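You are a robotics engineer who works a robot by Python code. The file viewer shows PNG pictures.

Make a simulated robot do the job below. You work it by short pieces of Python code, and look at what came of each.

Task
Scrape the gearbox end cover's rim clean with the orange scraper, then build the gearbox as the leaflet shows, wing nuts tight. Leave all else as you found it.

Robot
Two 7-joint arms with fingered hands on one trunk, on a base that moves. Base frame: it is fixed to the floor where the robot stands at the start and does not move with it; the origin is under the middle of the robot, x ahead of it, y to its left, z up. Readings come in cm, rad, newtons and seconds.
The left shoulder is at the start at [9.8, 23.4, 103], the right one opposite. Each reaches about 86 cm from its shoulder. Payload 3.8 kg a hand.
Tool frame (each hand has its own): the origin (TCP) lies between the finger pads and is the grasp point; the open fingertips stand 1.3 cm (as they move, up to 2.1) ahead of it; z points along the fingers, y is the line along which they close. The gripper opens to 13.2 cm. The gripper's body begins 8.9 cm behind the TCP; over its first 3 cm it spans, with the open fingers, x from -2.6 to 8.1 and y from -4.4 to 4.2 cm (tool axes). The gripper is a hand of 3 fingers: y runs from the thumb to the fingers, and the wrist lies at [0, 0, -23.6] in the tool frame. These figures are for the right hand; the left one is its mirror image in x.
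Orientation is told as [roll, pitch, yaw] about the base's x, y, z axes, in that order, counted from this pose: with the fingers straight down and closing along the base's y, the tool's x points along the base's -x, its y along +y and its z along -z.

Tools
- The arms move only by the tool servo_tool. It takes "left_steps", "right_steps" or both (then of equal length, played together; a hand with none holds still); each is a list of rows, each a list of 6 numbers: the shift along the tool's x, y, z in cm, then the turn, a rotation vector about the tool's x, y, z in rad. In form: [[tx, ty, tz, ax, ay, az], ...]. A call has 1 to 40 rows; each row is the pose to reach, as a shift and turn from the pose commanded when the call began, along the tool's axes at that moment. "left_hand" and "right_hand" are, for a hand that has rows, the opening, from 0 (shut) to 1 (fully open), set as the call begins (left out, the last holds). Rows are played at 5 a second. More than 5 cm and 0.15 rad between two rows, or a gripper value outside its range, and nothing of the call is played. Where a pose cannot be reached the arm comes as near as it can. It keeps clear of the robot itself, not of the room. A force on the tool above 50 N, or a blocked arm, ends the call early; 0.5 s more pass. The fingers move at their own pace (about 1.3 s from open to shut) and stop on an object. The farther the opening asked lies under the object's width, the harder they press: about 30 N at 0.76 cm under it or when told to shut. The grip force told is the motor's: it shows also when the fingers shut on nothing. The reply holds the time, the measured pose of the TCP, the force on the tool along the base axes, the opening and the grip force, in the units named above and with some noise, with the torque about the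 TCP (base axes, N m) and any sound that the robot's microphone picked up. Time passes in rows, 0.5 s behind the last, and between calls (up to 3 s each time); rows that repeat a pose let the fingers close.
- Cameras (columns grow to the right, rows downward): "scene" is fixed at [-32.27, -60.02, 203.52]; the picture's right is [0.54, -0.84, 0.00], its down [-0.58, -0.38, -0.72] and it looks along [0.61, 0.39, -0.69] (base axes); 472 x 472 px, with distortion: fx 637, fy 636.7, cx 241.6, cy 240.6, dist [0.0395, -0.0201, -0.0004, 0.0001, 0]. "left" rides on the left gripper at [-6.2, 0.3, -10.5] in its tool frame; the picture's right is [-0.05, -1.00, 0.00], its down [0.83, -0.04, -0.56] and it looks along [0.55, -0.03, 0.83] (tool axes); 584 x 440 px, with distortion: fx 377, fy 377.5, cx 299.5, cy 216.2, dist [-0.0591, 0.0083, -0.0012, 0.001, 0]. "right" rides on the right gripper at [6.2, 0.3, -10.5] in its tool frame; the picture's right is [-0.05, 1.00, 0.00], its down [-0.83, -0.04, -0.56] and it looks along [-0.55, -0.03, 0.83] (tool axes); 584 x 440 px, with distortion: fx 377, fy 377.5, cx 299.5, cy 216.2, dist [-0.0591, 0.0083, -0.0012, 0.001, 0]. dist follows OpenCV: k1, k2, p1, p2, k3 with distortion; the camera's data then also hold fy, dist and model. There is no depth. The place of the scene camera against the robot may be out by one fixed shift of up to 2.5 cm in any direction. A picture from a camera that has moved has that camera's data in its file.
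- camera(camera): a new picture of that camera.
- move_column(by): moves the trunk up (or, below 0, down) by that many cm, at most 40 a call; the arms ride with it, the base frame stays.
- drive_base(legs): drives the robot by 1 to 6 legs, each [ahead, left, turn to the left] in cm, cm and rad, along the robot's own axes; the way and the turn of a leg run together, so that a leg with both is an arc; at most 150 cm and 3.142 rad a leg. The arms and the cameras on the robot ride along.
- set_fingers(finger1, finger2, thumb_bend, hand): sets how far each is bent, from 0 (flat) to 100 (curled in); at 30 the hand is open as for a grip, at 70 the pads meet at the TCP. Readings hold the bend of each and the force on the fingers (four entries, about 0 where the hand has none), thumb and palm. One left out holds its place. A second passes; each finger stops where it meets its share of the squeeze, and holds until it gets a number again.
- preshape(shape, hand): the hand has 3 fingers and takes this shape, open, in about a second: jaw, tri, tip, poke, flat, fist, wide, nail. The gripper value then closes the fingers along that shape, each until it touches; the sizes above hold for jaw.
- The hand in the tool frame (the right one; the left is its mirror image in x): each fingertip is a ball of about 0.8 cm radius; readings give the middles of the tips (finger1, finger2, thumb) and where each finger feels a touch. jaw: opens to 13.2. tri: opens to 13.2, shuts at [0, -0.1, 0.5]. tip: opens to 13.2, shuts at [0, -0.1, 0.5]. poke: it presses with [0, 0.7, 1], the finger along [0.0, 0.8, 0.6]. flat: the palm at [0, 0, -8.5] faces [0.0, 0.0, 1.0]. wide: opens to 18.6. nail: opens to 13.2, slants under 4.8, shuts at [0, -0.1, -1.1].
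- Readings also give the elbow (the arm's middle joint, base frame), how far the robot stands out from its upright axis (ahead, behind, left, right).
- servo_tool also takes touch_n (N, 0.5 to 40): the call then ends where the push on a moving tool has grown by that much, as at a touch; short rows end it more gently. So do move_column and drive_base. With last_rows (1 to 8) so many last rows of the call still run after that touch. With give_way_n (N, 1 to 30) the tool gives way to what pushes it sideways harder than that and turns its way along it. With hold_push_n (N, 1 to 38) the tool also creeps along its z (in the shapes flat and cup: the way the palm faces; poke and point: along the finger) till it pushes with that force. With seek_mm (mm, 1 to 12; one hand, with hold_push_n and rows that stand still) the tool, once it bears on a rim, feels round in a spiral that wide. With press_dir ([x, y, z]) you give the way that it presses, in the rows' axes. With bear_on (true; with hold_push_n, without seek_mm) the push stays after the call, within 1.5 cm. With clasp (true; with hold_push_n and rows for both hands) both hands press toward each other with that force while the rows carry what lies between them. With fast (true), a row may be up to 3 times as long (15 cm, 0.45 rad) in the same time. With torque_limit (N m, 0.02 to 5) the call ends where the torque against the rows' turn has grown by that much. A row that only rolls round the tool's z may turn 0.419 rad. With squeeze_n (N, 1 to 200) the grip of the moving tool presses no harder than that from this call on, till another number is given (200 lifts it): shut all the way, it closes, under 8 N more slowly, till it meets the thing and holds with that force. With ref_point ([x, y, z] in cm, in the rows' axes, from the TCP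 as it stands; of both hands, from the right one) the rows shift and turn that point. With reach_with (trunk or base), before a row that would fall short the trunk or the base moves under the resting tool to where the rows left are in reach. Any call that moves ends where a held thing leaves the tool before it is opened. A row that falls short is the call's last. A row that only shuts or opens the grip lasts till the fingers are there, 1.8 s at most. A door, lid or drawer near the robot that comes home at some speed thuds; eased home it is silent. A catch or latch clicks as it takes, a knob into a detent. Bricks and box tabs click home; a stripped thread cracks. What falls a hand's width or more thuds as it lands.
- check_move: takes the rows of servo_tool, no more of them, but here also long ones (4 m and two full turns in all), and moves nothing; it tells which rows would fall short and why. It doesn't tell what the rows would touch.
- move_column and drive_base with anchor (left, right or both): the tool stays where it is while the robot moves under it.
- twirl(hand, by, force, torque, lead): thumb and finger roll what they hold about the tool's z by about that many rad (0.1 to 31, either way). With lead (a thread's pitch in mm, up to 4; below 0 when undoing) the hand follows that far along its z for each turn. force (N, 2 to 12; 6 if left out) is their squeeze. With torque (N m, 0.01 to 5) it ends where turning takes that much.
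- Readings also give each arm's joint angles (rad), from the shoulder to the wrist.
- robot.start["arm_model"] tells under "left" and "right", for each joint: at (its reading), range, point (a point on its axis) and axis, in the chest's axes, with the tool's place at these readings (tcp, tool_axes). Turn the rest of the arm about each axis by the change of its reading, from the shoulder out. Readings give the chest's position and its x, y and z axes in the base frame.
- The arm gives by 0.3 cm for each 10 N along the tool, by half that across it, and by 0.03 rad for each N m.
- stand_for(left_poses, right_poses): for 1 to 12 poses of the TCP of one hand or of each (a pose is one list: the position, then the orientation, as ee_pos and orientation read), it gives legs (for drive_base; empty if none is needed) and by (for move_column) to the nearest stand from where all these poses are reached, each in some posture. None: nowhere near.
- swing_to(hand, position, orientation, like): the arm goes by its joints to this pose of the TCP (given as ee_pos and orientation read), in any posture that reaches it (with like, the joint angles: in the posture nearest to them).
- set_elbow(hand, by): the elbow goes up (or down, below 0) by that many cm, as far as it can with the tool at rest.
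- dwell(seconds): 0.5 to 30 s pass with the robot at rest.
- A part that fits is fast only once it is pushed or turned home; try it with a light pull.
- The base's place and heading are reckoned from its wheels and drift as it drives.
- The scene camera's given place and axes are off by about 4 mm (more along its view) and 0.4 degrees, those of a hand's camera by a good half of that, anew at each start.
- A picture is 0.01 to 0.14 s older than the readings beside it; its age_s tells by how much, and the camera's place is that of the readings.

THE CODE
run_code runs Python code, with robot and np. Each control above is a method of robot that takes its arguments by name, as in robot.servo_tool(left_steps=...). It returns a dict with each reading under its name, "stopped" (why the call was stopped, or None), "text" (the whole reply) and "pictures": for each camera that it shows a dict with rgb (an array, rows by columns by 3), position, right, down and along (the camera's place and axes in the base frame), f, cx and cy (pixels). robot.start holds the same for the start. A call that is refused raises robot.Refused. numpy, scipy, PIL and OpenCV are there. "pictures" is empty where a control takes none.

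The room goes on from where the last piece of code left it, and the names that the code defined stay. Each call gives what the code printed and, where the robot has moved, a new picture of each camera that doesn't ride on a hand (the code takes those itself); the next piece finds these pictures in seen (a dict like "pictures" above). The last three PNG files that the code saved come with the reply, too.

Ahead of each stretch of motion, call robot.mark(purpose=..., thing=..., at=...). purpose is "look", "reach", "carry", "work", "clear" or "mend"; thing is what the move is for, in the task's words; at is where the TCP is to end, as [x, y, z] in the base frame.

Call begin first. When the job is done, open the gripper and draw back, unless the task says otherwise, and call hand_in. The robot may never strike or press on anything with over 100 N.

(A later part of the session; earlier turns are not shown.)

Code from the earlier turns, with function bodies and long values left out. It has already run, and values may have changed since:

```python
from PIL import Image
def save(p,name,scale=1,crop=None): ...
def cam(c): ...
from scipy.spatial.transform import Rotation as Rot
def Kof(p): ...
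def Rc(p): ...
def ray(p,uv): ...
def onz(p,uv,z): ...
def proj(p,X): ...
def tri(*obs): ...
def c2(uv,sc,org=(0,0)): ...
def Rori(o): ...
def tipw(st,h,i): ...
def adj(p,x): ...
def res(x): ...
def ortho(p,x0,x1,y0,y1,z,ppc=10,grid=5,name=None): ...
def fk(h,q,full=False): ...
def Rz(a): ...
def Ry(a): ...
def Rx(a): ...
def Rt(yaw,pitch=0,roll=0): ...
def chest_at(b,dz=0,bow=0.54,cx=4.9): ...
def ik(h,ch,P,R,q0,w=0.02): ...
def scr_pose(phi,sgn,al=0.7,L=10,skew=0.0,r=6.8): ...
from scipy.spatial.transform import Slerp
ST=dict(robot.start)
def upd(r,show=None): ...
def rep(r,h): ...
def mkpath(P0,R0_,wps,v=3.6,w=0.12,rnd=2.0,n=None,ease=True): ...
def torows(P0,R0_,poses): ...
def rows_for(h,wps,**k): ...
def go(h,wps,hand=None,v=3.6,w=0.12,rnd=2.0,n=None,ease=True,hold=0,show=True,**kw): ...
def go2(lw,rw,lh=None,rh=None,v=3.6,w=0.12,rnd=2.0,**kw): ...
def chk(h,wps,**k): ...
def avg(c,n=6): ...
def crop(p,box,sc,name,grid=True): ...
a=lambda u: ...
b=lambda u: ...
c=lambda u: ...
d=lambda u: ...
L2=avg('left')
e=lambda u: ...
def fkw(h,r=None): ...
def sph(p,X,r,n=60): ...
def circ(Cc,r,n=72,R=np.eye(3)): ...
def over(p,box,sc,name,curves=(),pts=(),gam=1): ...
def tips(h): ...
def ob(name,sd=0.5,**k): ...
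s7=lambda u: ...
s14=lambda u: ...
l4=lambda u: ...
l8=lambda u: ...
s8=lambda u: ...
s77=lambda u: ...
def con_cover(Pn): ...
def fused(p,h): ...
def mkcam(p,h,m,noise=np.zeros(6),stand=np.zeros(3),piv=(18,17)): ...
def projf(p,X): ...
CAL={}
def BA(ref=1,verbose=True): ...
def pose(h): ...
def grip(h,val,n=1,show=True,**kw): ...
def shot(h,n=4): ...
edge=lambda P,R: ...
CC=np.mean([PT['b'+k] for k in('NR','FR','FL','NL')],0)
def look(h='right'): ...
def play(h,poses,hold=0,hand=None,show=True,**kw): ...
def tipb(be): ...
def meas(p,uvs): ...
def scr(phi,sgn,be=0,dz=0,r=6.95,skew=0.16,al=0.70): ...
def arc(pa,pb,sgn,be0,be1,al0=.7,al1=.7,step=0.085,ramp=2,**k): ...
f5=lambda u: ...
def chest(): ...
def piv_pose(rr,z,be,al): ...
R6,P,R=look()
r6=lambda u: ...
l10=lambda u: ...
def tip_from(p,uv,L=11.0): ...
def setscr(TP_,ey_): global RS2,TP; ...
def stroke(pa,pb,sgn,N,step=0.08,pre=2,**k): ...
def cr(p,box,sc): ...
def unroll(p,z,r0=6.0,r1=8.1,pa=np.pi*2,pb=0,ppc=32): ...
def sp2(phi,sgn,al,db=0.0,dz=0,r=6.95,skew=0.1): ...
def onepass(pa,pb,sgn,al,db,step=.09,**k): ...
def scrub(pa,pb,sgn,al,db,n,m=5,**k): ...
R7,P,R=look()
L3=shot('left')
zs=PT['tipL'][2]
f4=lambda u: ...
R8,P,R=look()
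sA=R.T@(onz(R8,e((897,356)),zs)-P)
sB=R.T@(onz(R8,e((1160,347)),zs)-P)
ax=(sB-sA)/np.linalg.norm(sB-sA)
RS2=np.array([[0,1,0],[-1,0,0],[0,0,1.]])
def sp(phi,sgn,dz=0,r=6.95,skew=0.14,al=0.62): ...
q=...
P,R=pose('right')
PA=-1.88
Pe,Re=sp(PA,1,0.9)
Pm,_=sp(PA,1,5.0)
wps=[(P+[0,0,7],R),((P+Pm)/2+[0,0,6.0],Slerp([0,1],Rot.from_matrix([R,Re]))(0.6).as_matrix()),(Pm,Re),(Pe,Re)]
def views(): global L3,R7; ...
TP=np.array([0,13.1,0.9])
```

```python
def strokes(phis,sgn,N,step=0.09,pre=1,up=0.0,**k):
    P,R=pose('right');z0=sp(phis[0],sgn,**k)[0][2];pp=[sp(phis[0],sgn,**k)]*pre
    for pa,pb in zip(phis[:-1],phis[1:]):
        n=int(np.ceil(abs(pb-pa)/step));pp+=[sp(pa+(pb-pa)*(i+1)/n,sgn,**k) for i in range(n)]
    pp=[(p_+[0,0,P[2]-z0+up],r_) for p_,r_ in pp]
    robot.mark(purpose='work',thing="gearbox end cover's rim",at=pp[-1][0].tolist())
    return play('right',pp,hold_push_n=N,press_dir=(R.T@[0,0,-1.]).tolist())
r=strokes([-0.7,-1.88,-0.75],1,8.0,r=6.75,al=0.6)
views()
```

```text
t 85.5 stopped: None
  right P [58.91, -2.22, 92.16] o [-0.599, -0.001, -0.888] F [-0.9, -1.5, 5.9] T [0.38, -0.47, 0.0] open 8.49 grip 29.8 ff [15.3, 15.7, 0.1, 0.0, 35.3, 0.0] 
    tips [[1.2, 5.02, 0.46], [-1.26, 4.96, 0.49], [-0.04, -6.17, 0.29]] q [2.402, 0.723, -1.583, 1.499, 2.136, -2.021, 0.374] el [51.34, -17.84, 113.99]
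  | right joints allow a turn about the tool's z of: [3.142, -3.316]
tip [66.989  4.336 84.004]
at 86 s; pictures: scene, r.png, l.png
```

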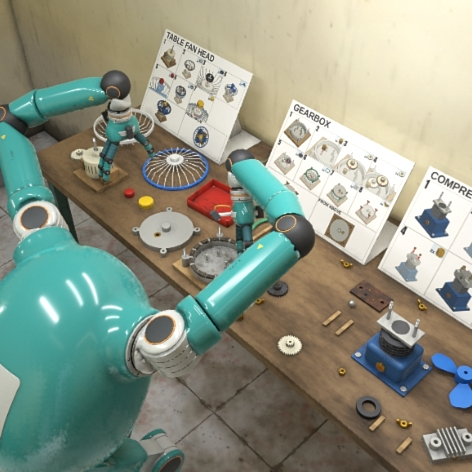

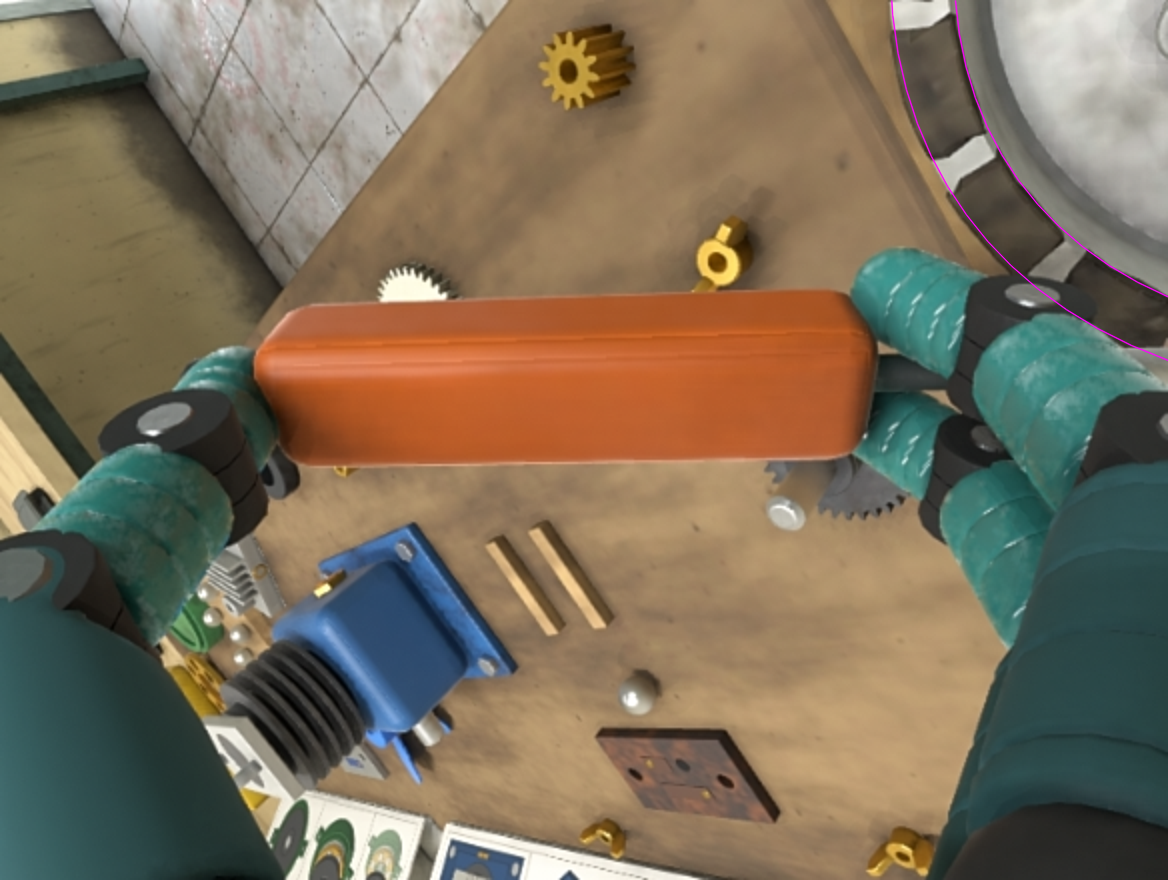

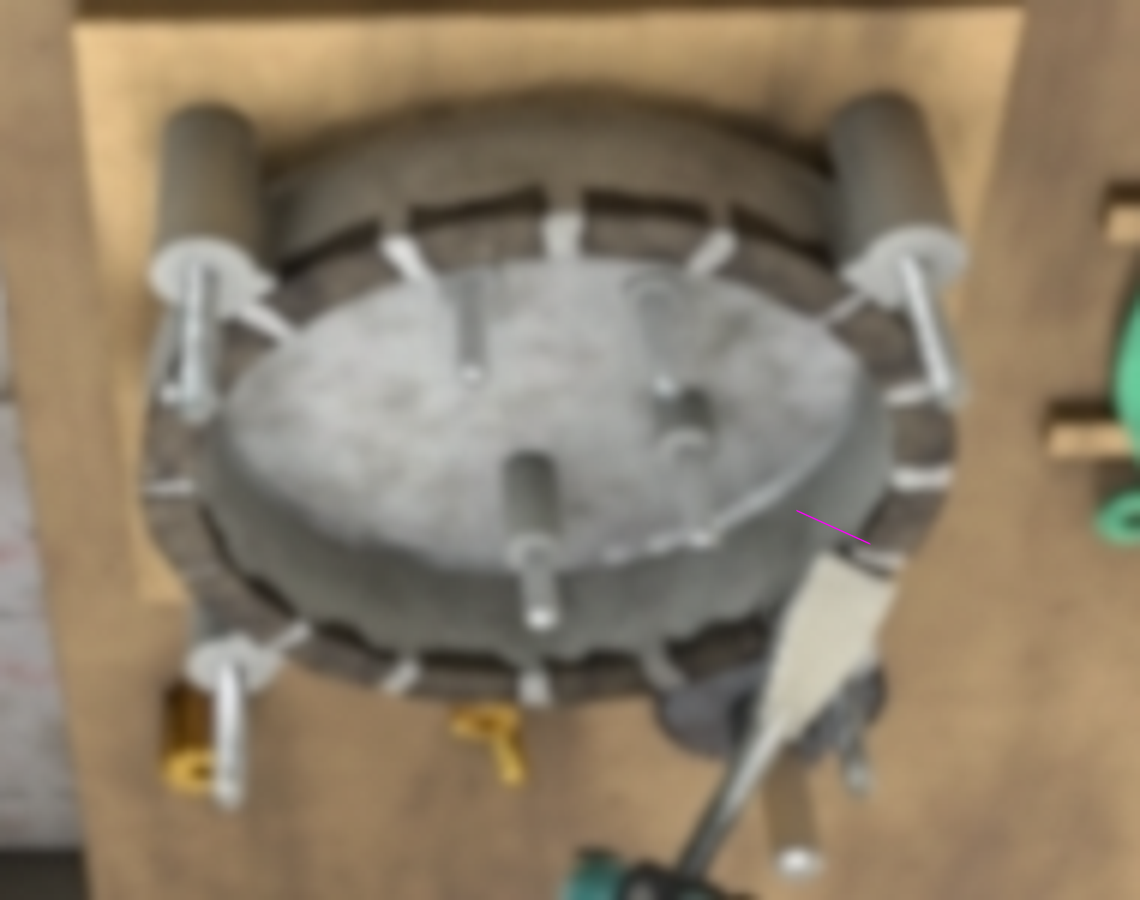

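```python
L3=avg('left',16);R7=shot('right',12)
box=(290,380,410,412)
A_=cr(L2,box,12);B_=cr(L3,box,12)
Image.fromarray((255*(np.vstack([A_,B_])/255.)**0.7).astype(np.uint8)).save('a.png')
Image.fromarray((255*(np.vstack([unroll(p,CC[2],pa=-2.4,pb=-0.6,ppc=100) for p in(CAL['cams']['R1'],R6,R7)])/255.)**0.7).astype(np.uint8)).save('b.png')
crop(CAL['cams']['R1'],(310,345,500,440),7,'c.png')
```

```text
at 86 s; pictures: a.png, b.png, c.png
```

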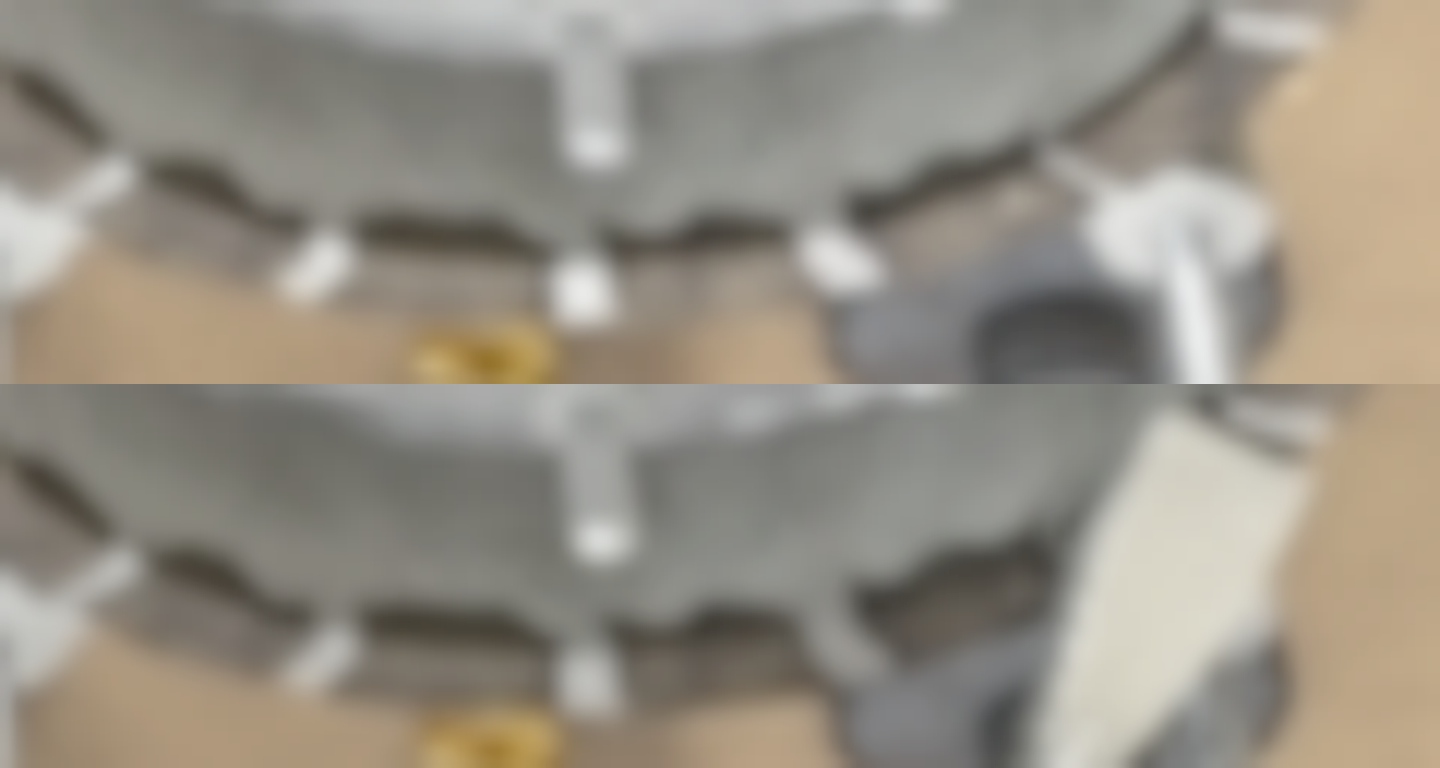

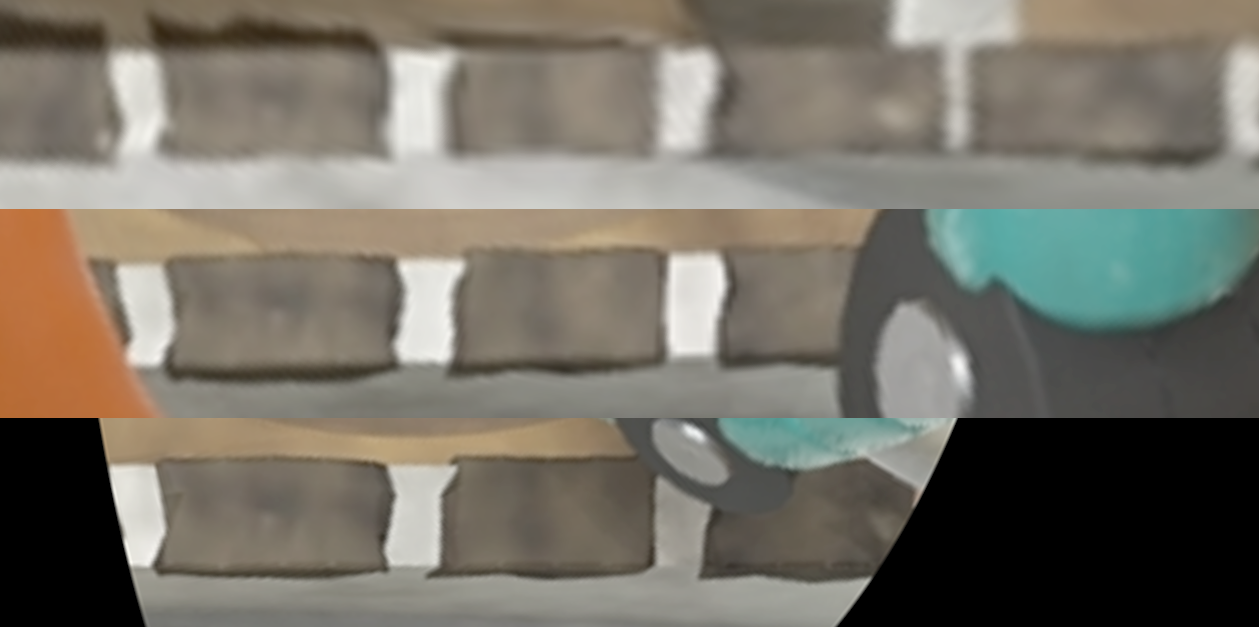

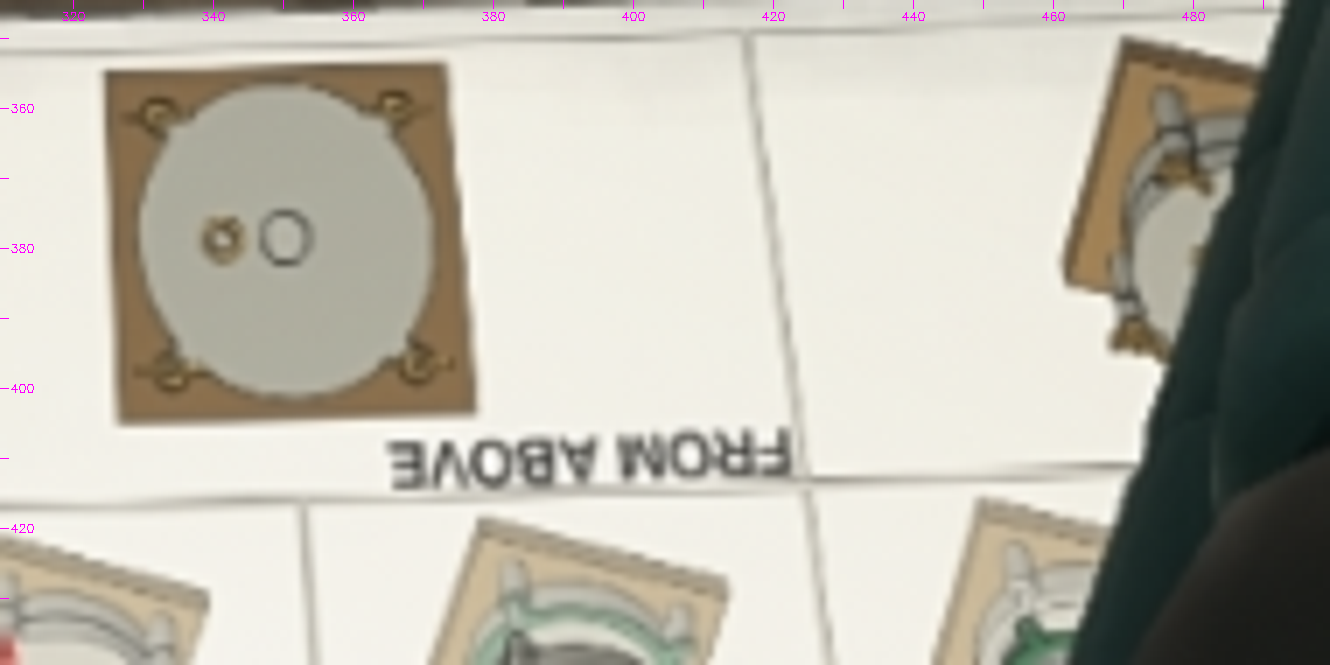

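```python
TP=np.array([0,12.9,0.45])
P,R=pose('right')
Pe,Re=sp(-1.9,1,0.7,al=.85,r=6.8)
pp=mkpath(P,R,[(P+[0,0,1.6],R),sp(-1.3,1,1.2,al=.72,r=6.6),(Pe,Re)],v=2.0,rnd=.3,ease=False)
print(robot.check_move(right_steps=torows(P,R,pp+[sp(p_,1,al=.85) for p_ in np.arange(-1.8,-0.9,.1)]))['text'][:500])
robot.mark(purpose='mend',thing="gearbox end cover's rim",at=Pe.tolist())
r=play('right',pp+[sp(-1.9,1,dz,al=.85,r=6.8) for dz in(.4,.1,-.15,-.4)],touch_n=3);views()
```

```text
every row is in reach
right fingertips at the last pose, as now bent (base frame): [[60.2, 1.8, 90.4], [61.2, -0.4, 90.4], [54.3, -2.3, 99.0]]
t 91.7 stopped: stopped in row 14 (right hand): the force on the tool changed by as much as was asked; the commanded pose now lies on the row's line, as far along as the tool got
  right P [52.36, 5.94, 94.92] o [-0.854, -0.013, -2.044] F [0.0, -0.4, -0.2] T [-0.04, -0.12, -0.01] open 8.53 grip 29.5 ff [15.9, 16.2, 0.1, 0.1, 32.0, 0.0] 
    tips [[1.26, 5.02, 0.51], [-1.26, 4.96, 0.49], [-0.04, -6.17, 0.29]] q [2.361, 0.93, -1.627, 1.637, 2.735, -1.606, 1.358] el [48.54, -23.69, 113.58]
  | right joints allow a turn about the tool's z of: [1.745, -4.887]
  | stopped in row 14 (right hand): the force on the tool changed by as much as was asked; the commanded pose now lies on the row's line, as far along as the tool got
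tip [59.553  2.175 84.823]
at 92 s; pictures: scene, r.png, l.png
```

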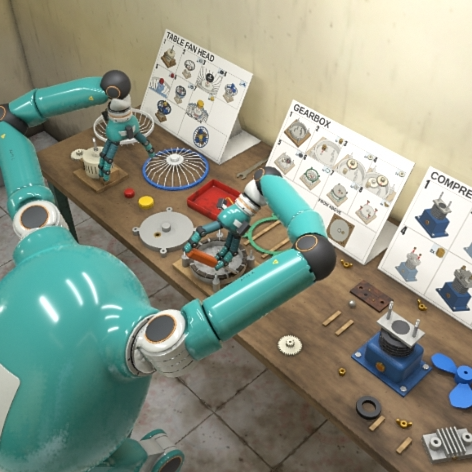

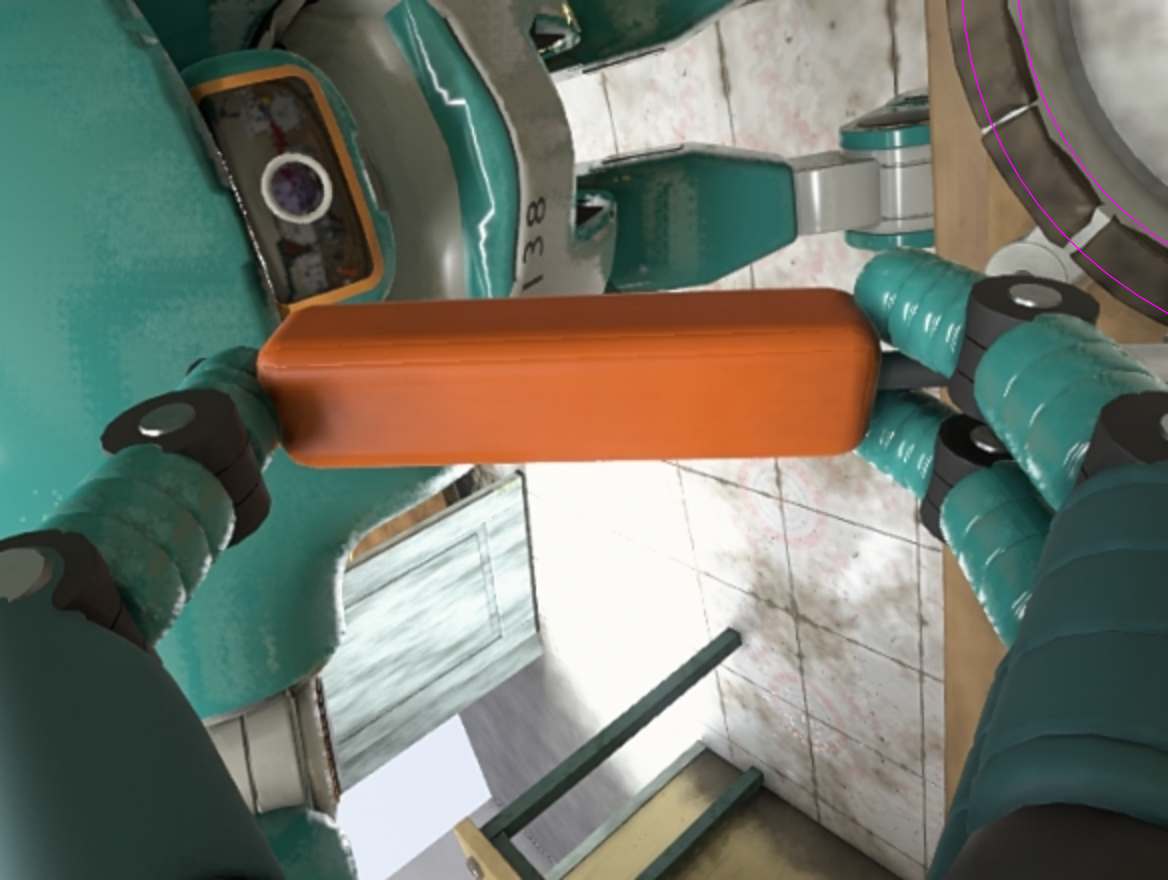

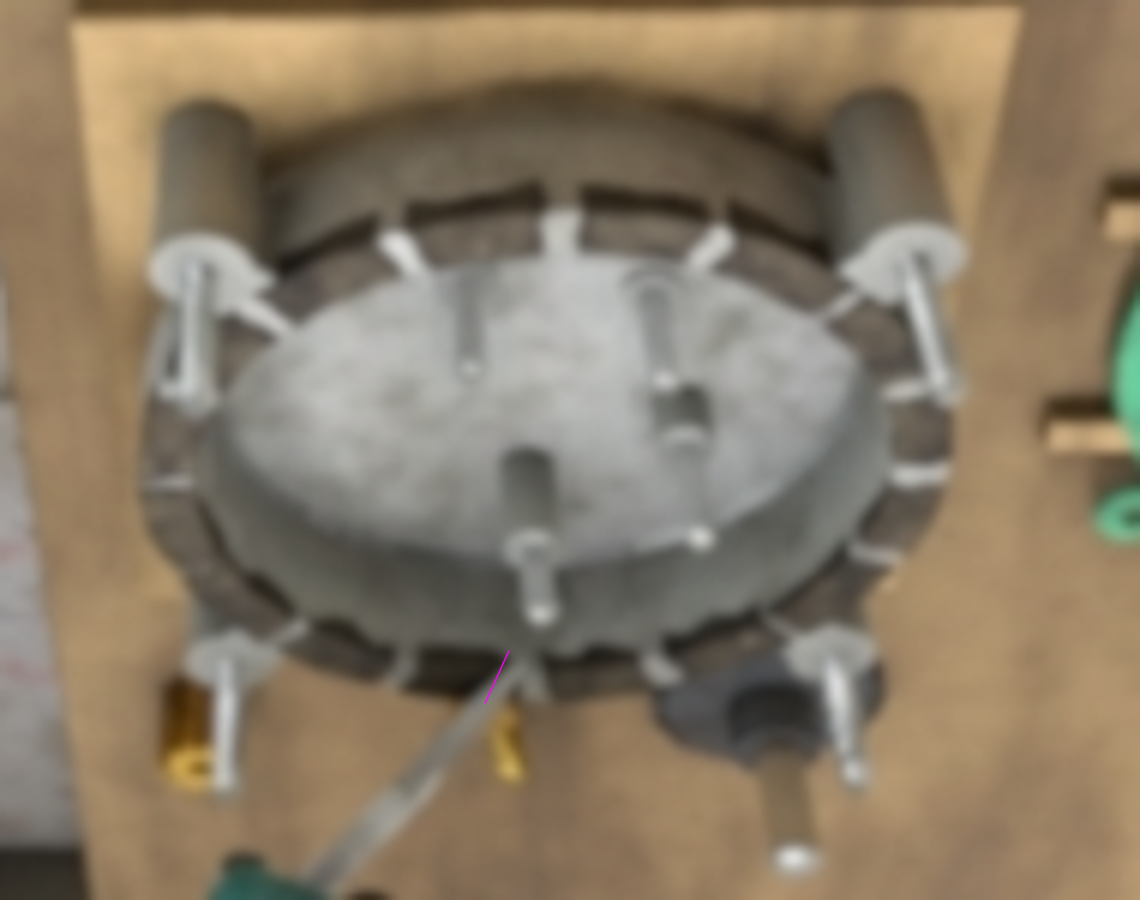

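```python
r=strokes([-1.9,-0.95],1,15.0,pre=3,step=.07,r=6.75,al=0.85)
views()
```

```text
t 95.6 stopped: None
  right P [58.51, -0.48, 93.6] o [-0.834, 0.006, -1.086] F [-3.5, -2.0, 10.6] T [0.23, -0.61, -0.04] open 8.19 grip 30.4 ff [13.1, 14.1, 0.0, 0.0, 35.9, 0.0] 
    tips [[1.15, 4.69, 0.45], [-1.29, 4.66, 0.53], [0.03, -6.51, 0.19]] q [2.615, 0.496, -2.087, 1.215, 2.546, -2.018, 0.239] el [51.35, -9.84, 118.26]
  | right joints allow a turn about the tool's z of: [2.967, -3.142]
tip [65.951  3.454 83.825]
at 96 s; pictures: scene, r.png, l.png
```

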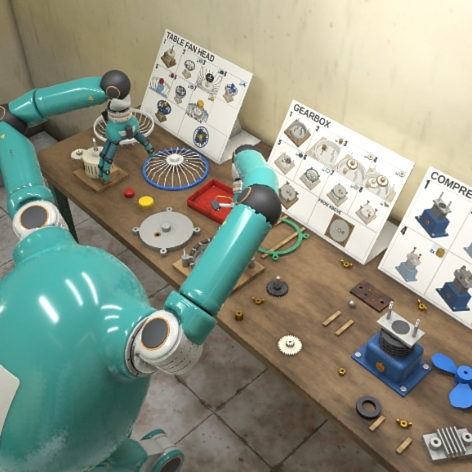

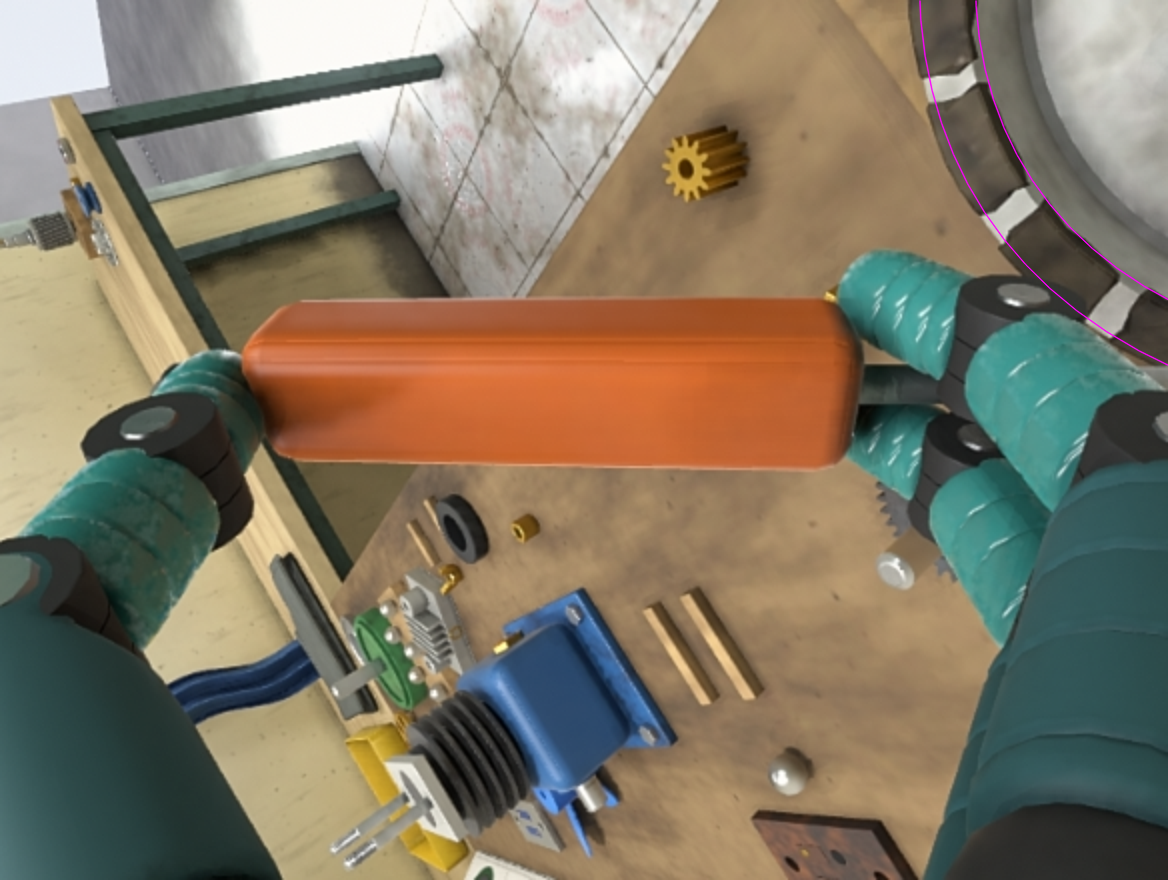

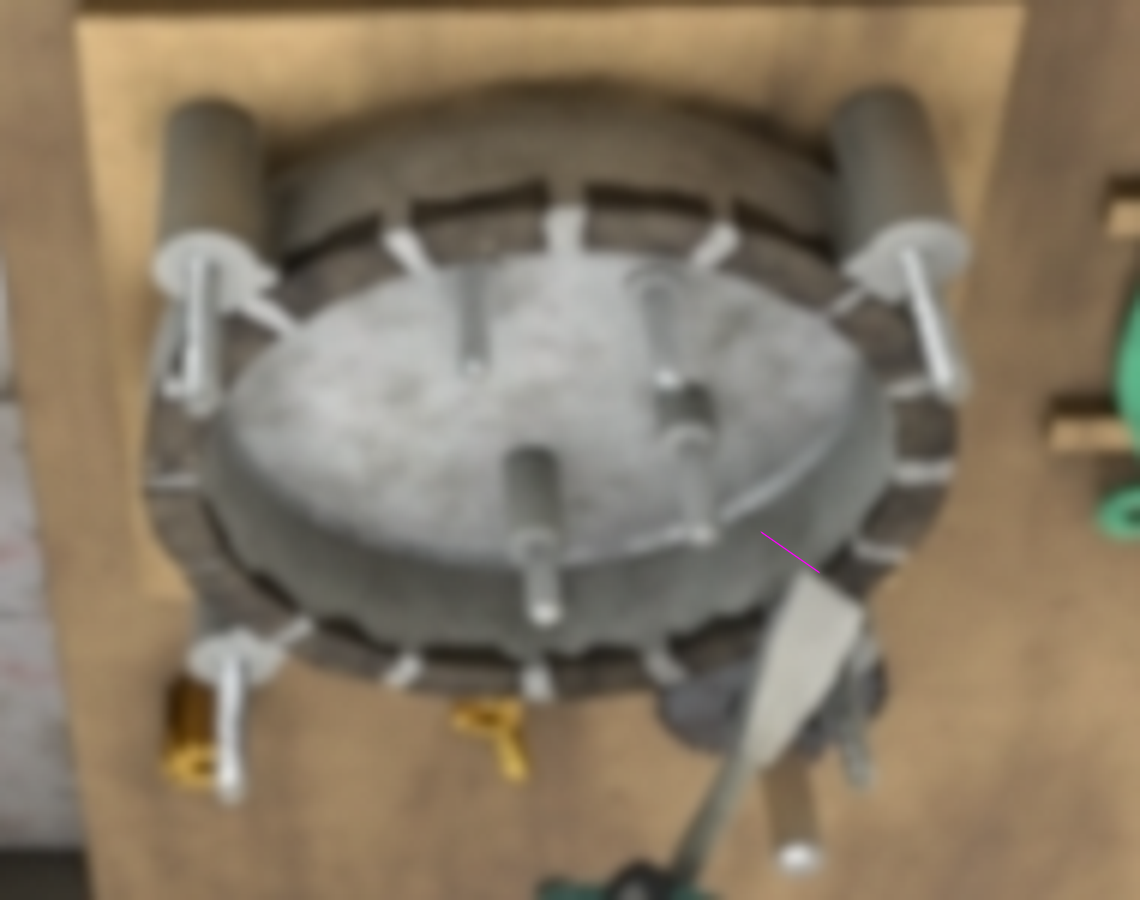

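```python
TP=np.array([0,12.55,-0.2])
P,R=pose('right');PF=-1.625
kw=dict(al=.44,skew=.75,r=7.0)
Pe,Re=sp(PF,1,0.9,**kw)
pp=mkpath(P,R,[(P+[0,0,2.2],R),sp(-1.3,1,2.5,al=.62,skew=.4,r=6.5),(Pe,Re)],v=2.0,rnd=.3,ease=False)
for p_,r_ in pp: print((p_+r_@TP).round(1),(p_+r_@[0,4.7,1.3]).round(1))
print(robot.check_move(right_steps=torows(P,R,pp))['text'][:300])
robot.mark(purpose='mend',thing="gearbox end cover's rim",at=Pe.tolist())
r=play('right',pp+[sp(PF,1,dz,**kw) for dz in(.5,.2,-.1,-.35,-.6)],touch_n=3);views()
```

```text
[66.1  3.6 86.4] [60.4  0.6 91.2]
[66.   3.5 86.8] [59.9  1.  91.4]
[65.7  3.4 86.9] [59.3  1.6 91.2]
[65.4  3.2 87. ] [58.6  2.1 91.1]
[64.9  3.  87.1] [57.9  2.6 90.9]
[64.3  2.7 87.2] [57.2  3.  90.8]
[63.7  2.4 87.3] [56.5  3.5 90.6]
[63.7  2.2 87. ] [56.6  4.1 90.1]
[63.5  2.  86.7] [56.6  4.7 89.6]
[63.2  1.9 86.5] [56.5  5.4 89.1]
[62.8  1.8 86.2] [56.5  6.  88.6]
[62.2  1.7 86. ] [56.4  6.6 88.2]
[61.6  1.7 85.7] [56.2  7.3 87.7]
every row is in reach
right fingertips at the last pose, as now bent (base frame): [[57.3, 7.8, 88.0], [55.6, 6.2, 88.1], [49.6, 14.3, 93.1]]
t 103.0 stopped: stopped in row 16 (right hand): the force on the tool changed by as much as was asked; the commanded pose now lies on the row's line, as far along as the tool got
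  right P [53.84, 9.94, 90.08] o [-0.439, -0.015, -2.375] F [-0.2, 0.0, -0.6] T [-0.03, -0.09, -0.03] open 8.64 grip 30.0 ff [14.9, 15.9, 0.1, 0.0, 30.7, 0.0] 
    tips [[1.19, 5.04, 0.57], [-1.26, 4.99, 0.58], [-0.04, -6.22, 0.23]] q [2.546, 0.927, -1.749, 1.909, 2.443, -1.162, 1.81] el [47.13, -22.73, 118.82]
  | right joints allow a turn about the tool's z of: [1.571, -5.236]
  | stopped in row 16 (right hand): the force on the tool changed by as much as was asked; the commanded pose now lies on the row's line, as far along as the tool got
tip [61.796  1.645 84.867]
at 103 s; pictures: scene, r.png, l.png
```

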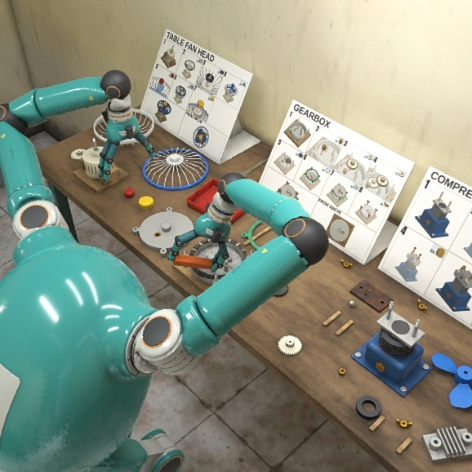

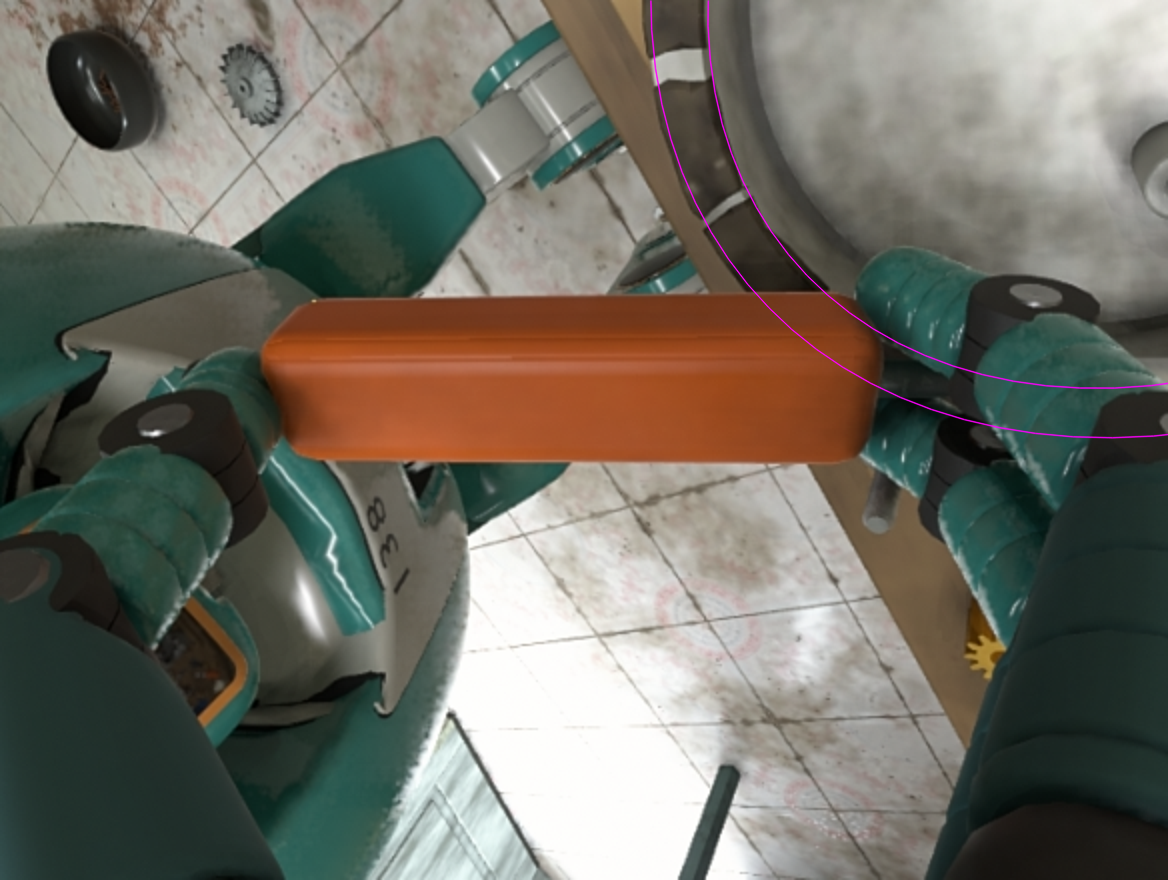

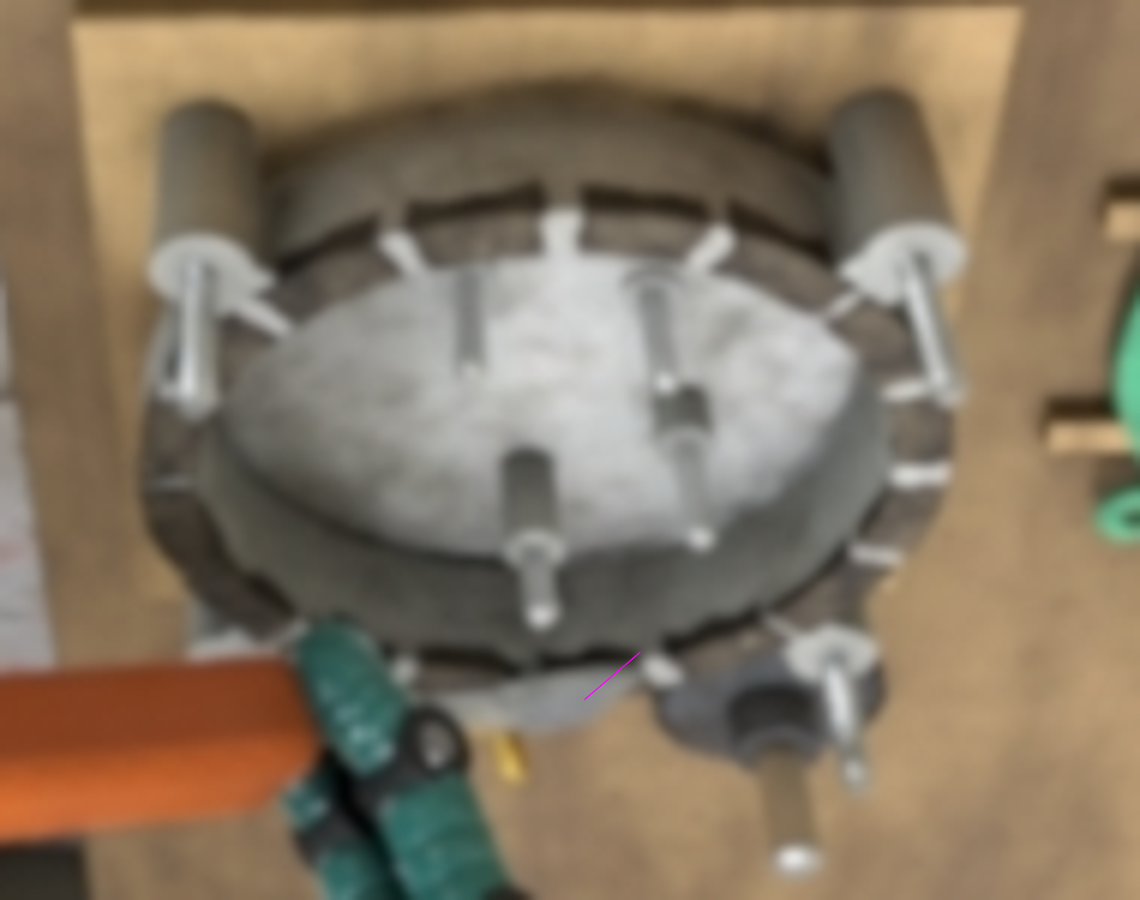

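```python
def tscrub(phis,N,r=6.8,step=.15,pre=2,dz=0):
    P,R=pose('right');T0=P+R@TP;pp=[(P,R)]*pre;pa=np.arctan2(*(T0-CC)[1::-1]);pa+=2*np.pi*round((phis[0]-pa)/2/np.pi)
    for pb in phis:
        n=int(np.ceil(abs(pb-pa)/step-1e-6))
        for i in range(n):
            ph=pa+(pb-pa)*(i+1)/n;T=CC+[r*np.cos(ph),r*np.sin(ph),0];T[2]=T0[2]+dz;pp.append((T-R@TP,R))
        pa=pb
    robot.mark(purpose='work',thing="gearbox end cover's rim",at=pp[-1][0].tolist())
    return play('right',pp,hold_push_n=N,press_dir=(R.T@[0,0,-1.]).tolist())
r=tscrub([-1.85,-1.4,-1.85,-1.3],6.0);views()
```

```text
t 106.3 stopped: None
  right P [55.64, 10.42, 89.7] o [-0.431, -0.022, -2.379] F [-1.8, 0.3, 4.1] T [-0.45, -0.34, -0.1] open 8.21 grip 29.7 ff [43.8, 47.6, 0.1, 0.0, 28.5, 0.0] 
    tips [[1.23, 4.23, 0.63], [-1.18, 5.1, 0.52], [-0.02, -6.0, 0.32]] q [2.508, 0.881, -1.721, 1.824, 2.419, -1.203, 1.806] el [48.02, -21.57, 117.28]
  | right joints allow a turn about the tool's z of: [1.571, -5.236]
tip [63.67  2.01 84.66]
at 106 s; pictures: scene, r.png, l.png
```

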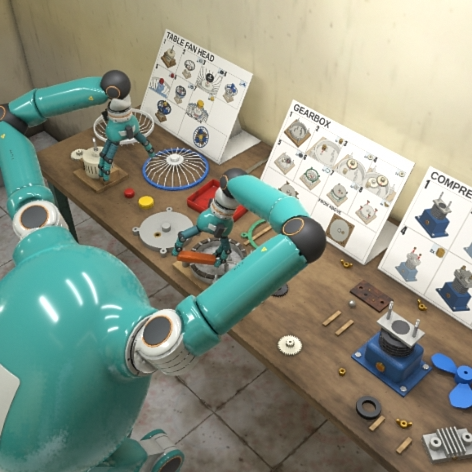

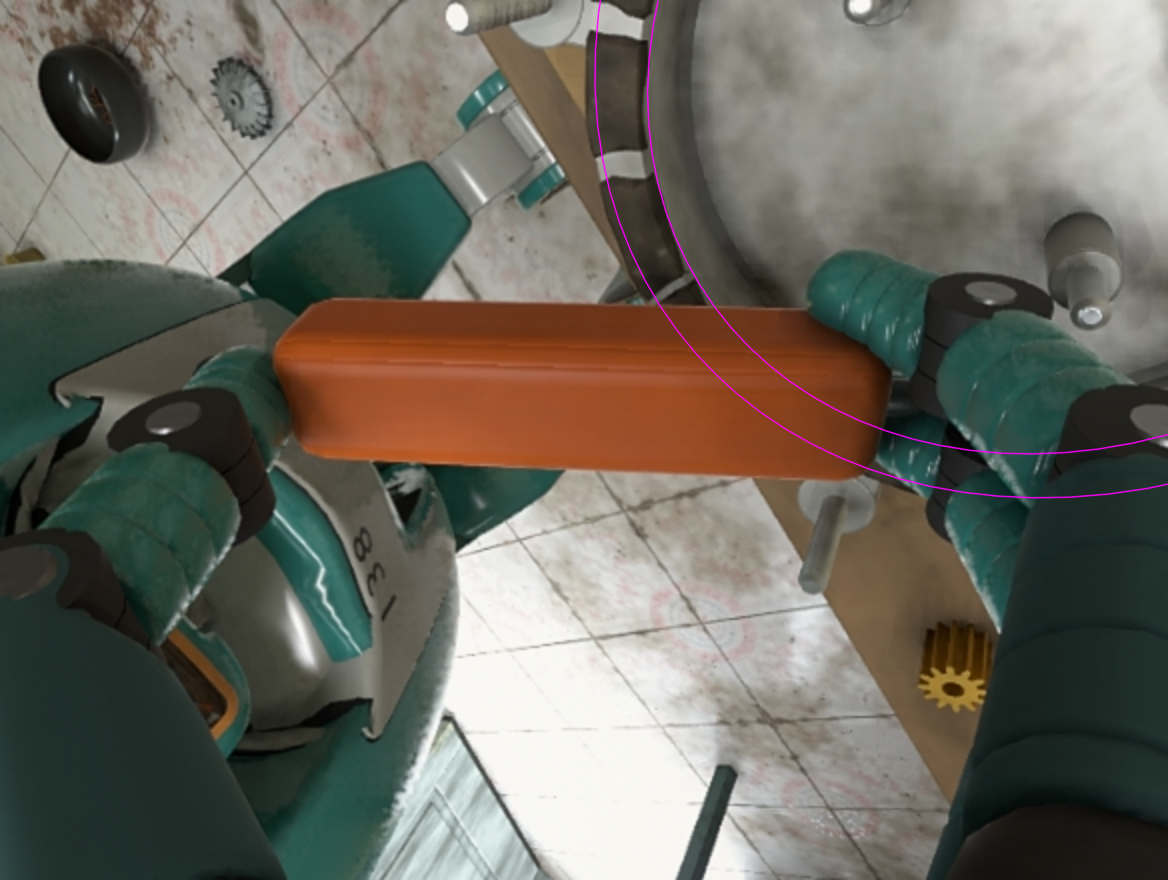

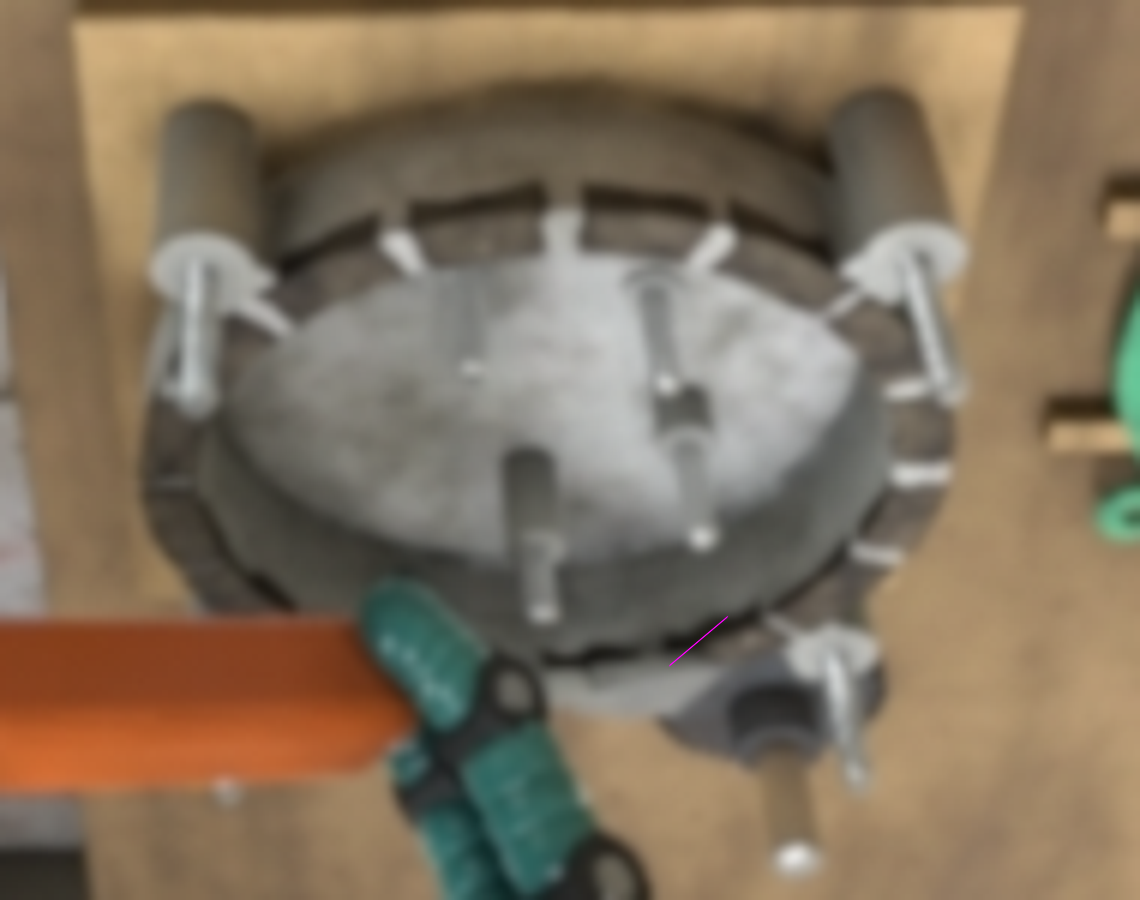

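```python
L3=shot('left',16);over(L3,(320,380,400,425),16,'a.png',[circ(CC,6.5),circ(CC,7.6)],gam=1.0)
S3=avg('scene',16);crop(S3,(150,200,280,300),10,'b.png')
P,R=pose('right');R7=shot('right')
l6=lambda u:c2(u,6,(250,290))
for u_ in((665,722),(722,665)):
    X=onz(L3,l6(u_),CC[2]+.05);print(X,np.linalg.norm((X-CC)[:2]),R.T@(X-P))
print(ST.get('right_touch'))
```

```text
[62.509 -0.525 84.859] 9.272797772266738 [-2.551 13.493 -0.815]
[64.03   1.323 84.859] 7.694916852889399 [-0.176 13.214 -0.743]
[[0.86, 4.3, 0.42], [-0.91, 5.22, 0.17], [-0.06, -5.48, -0.19]]
at 106 s; pictures: a.png, b.png
```

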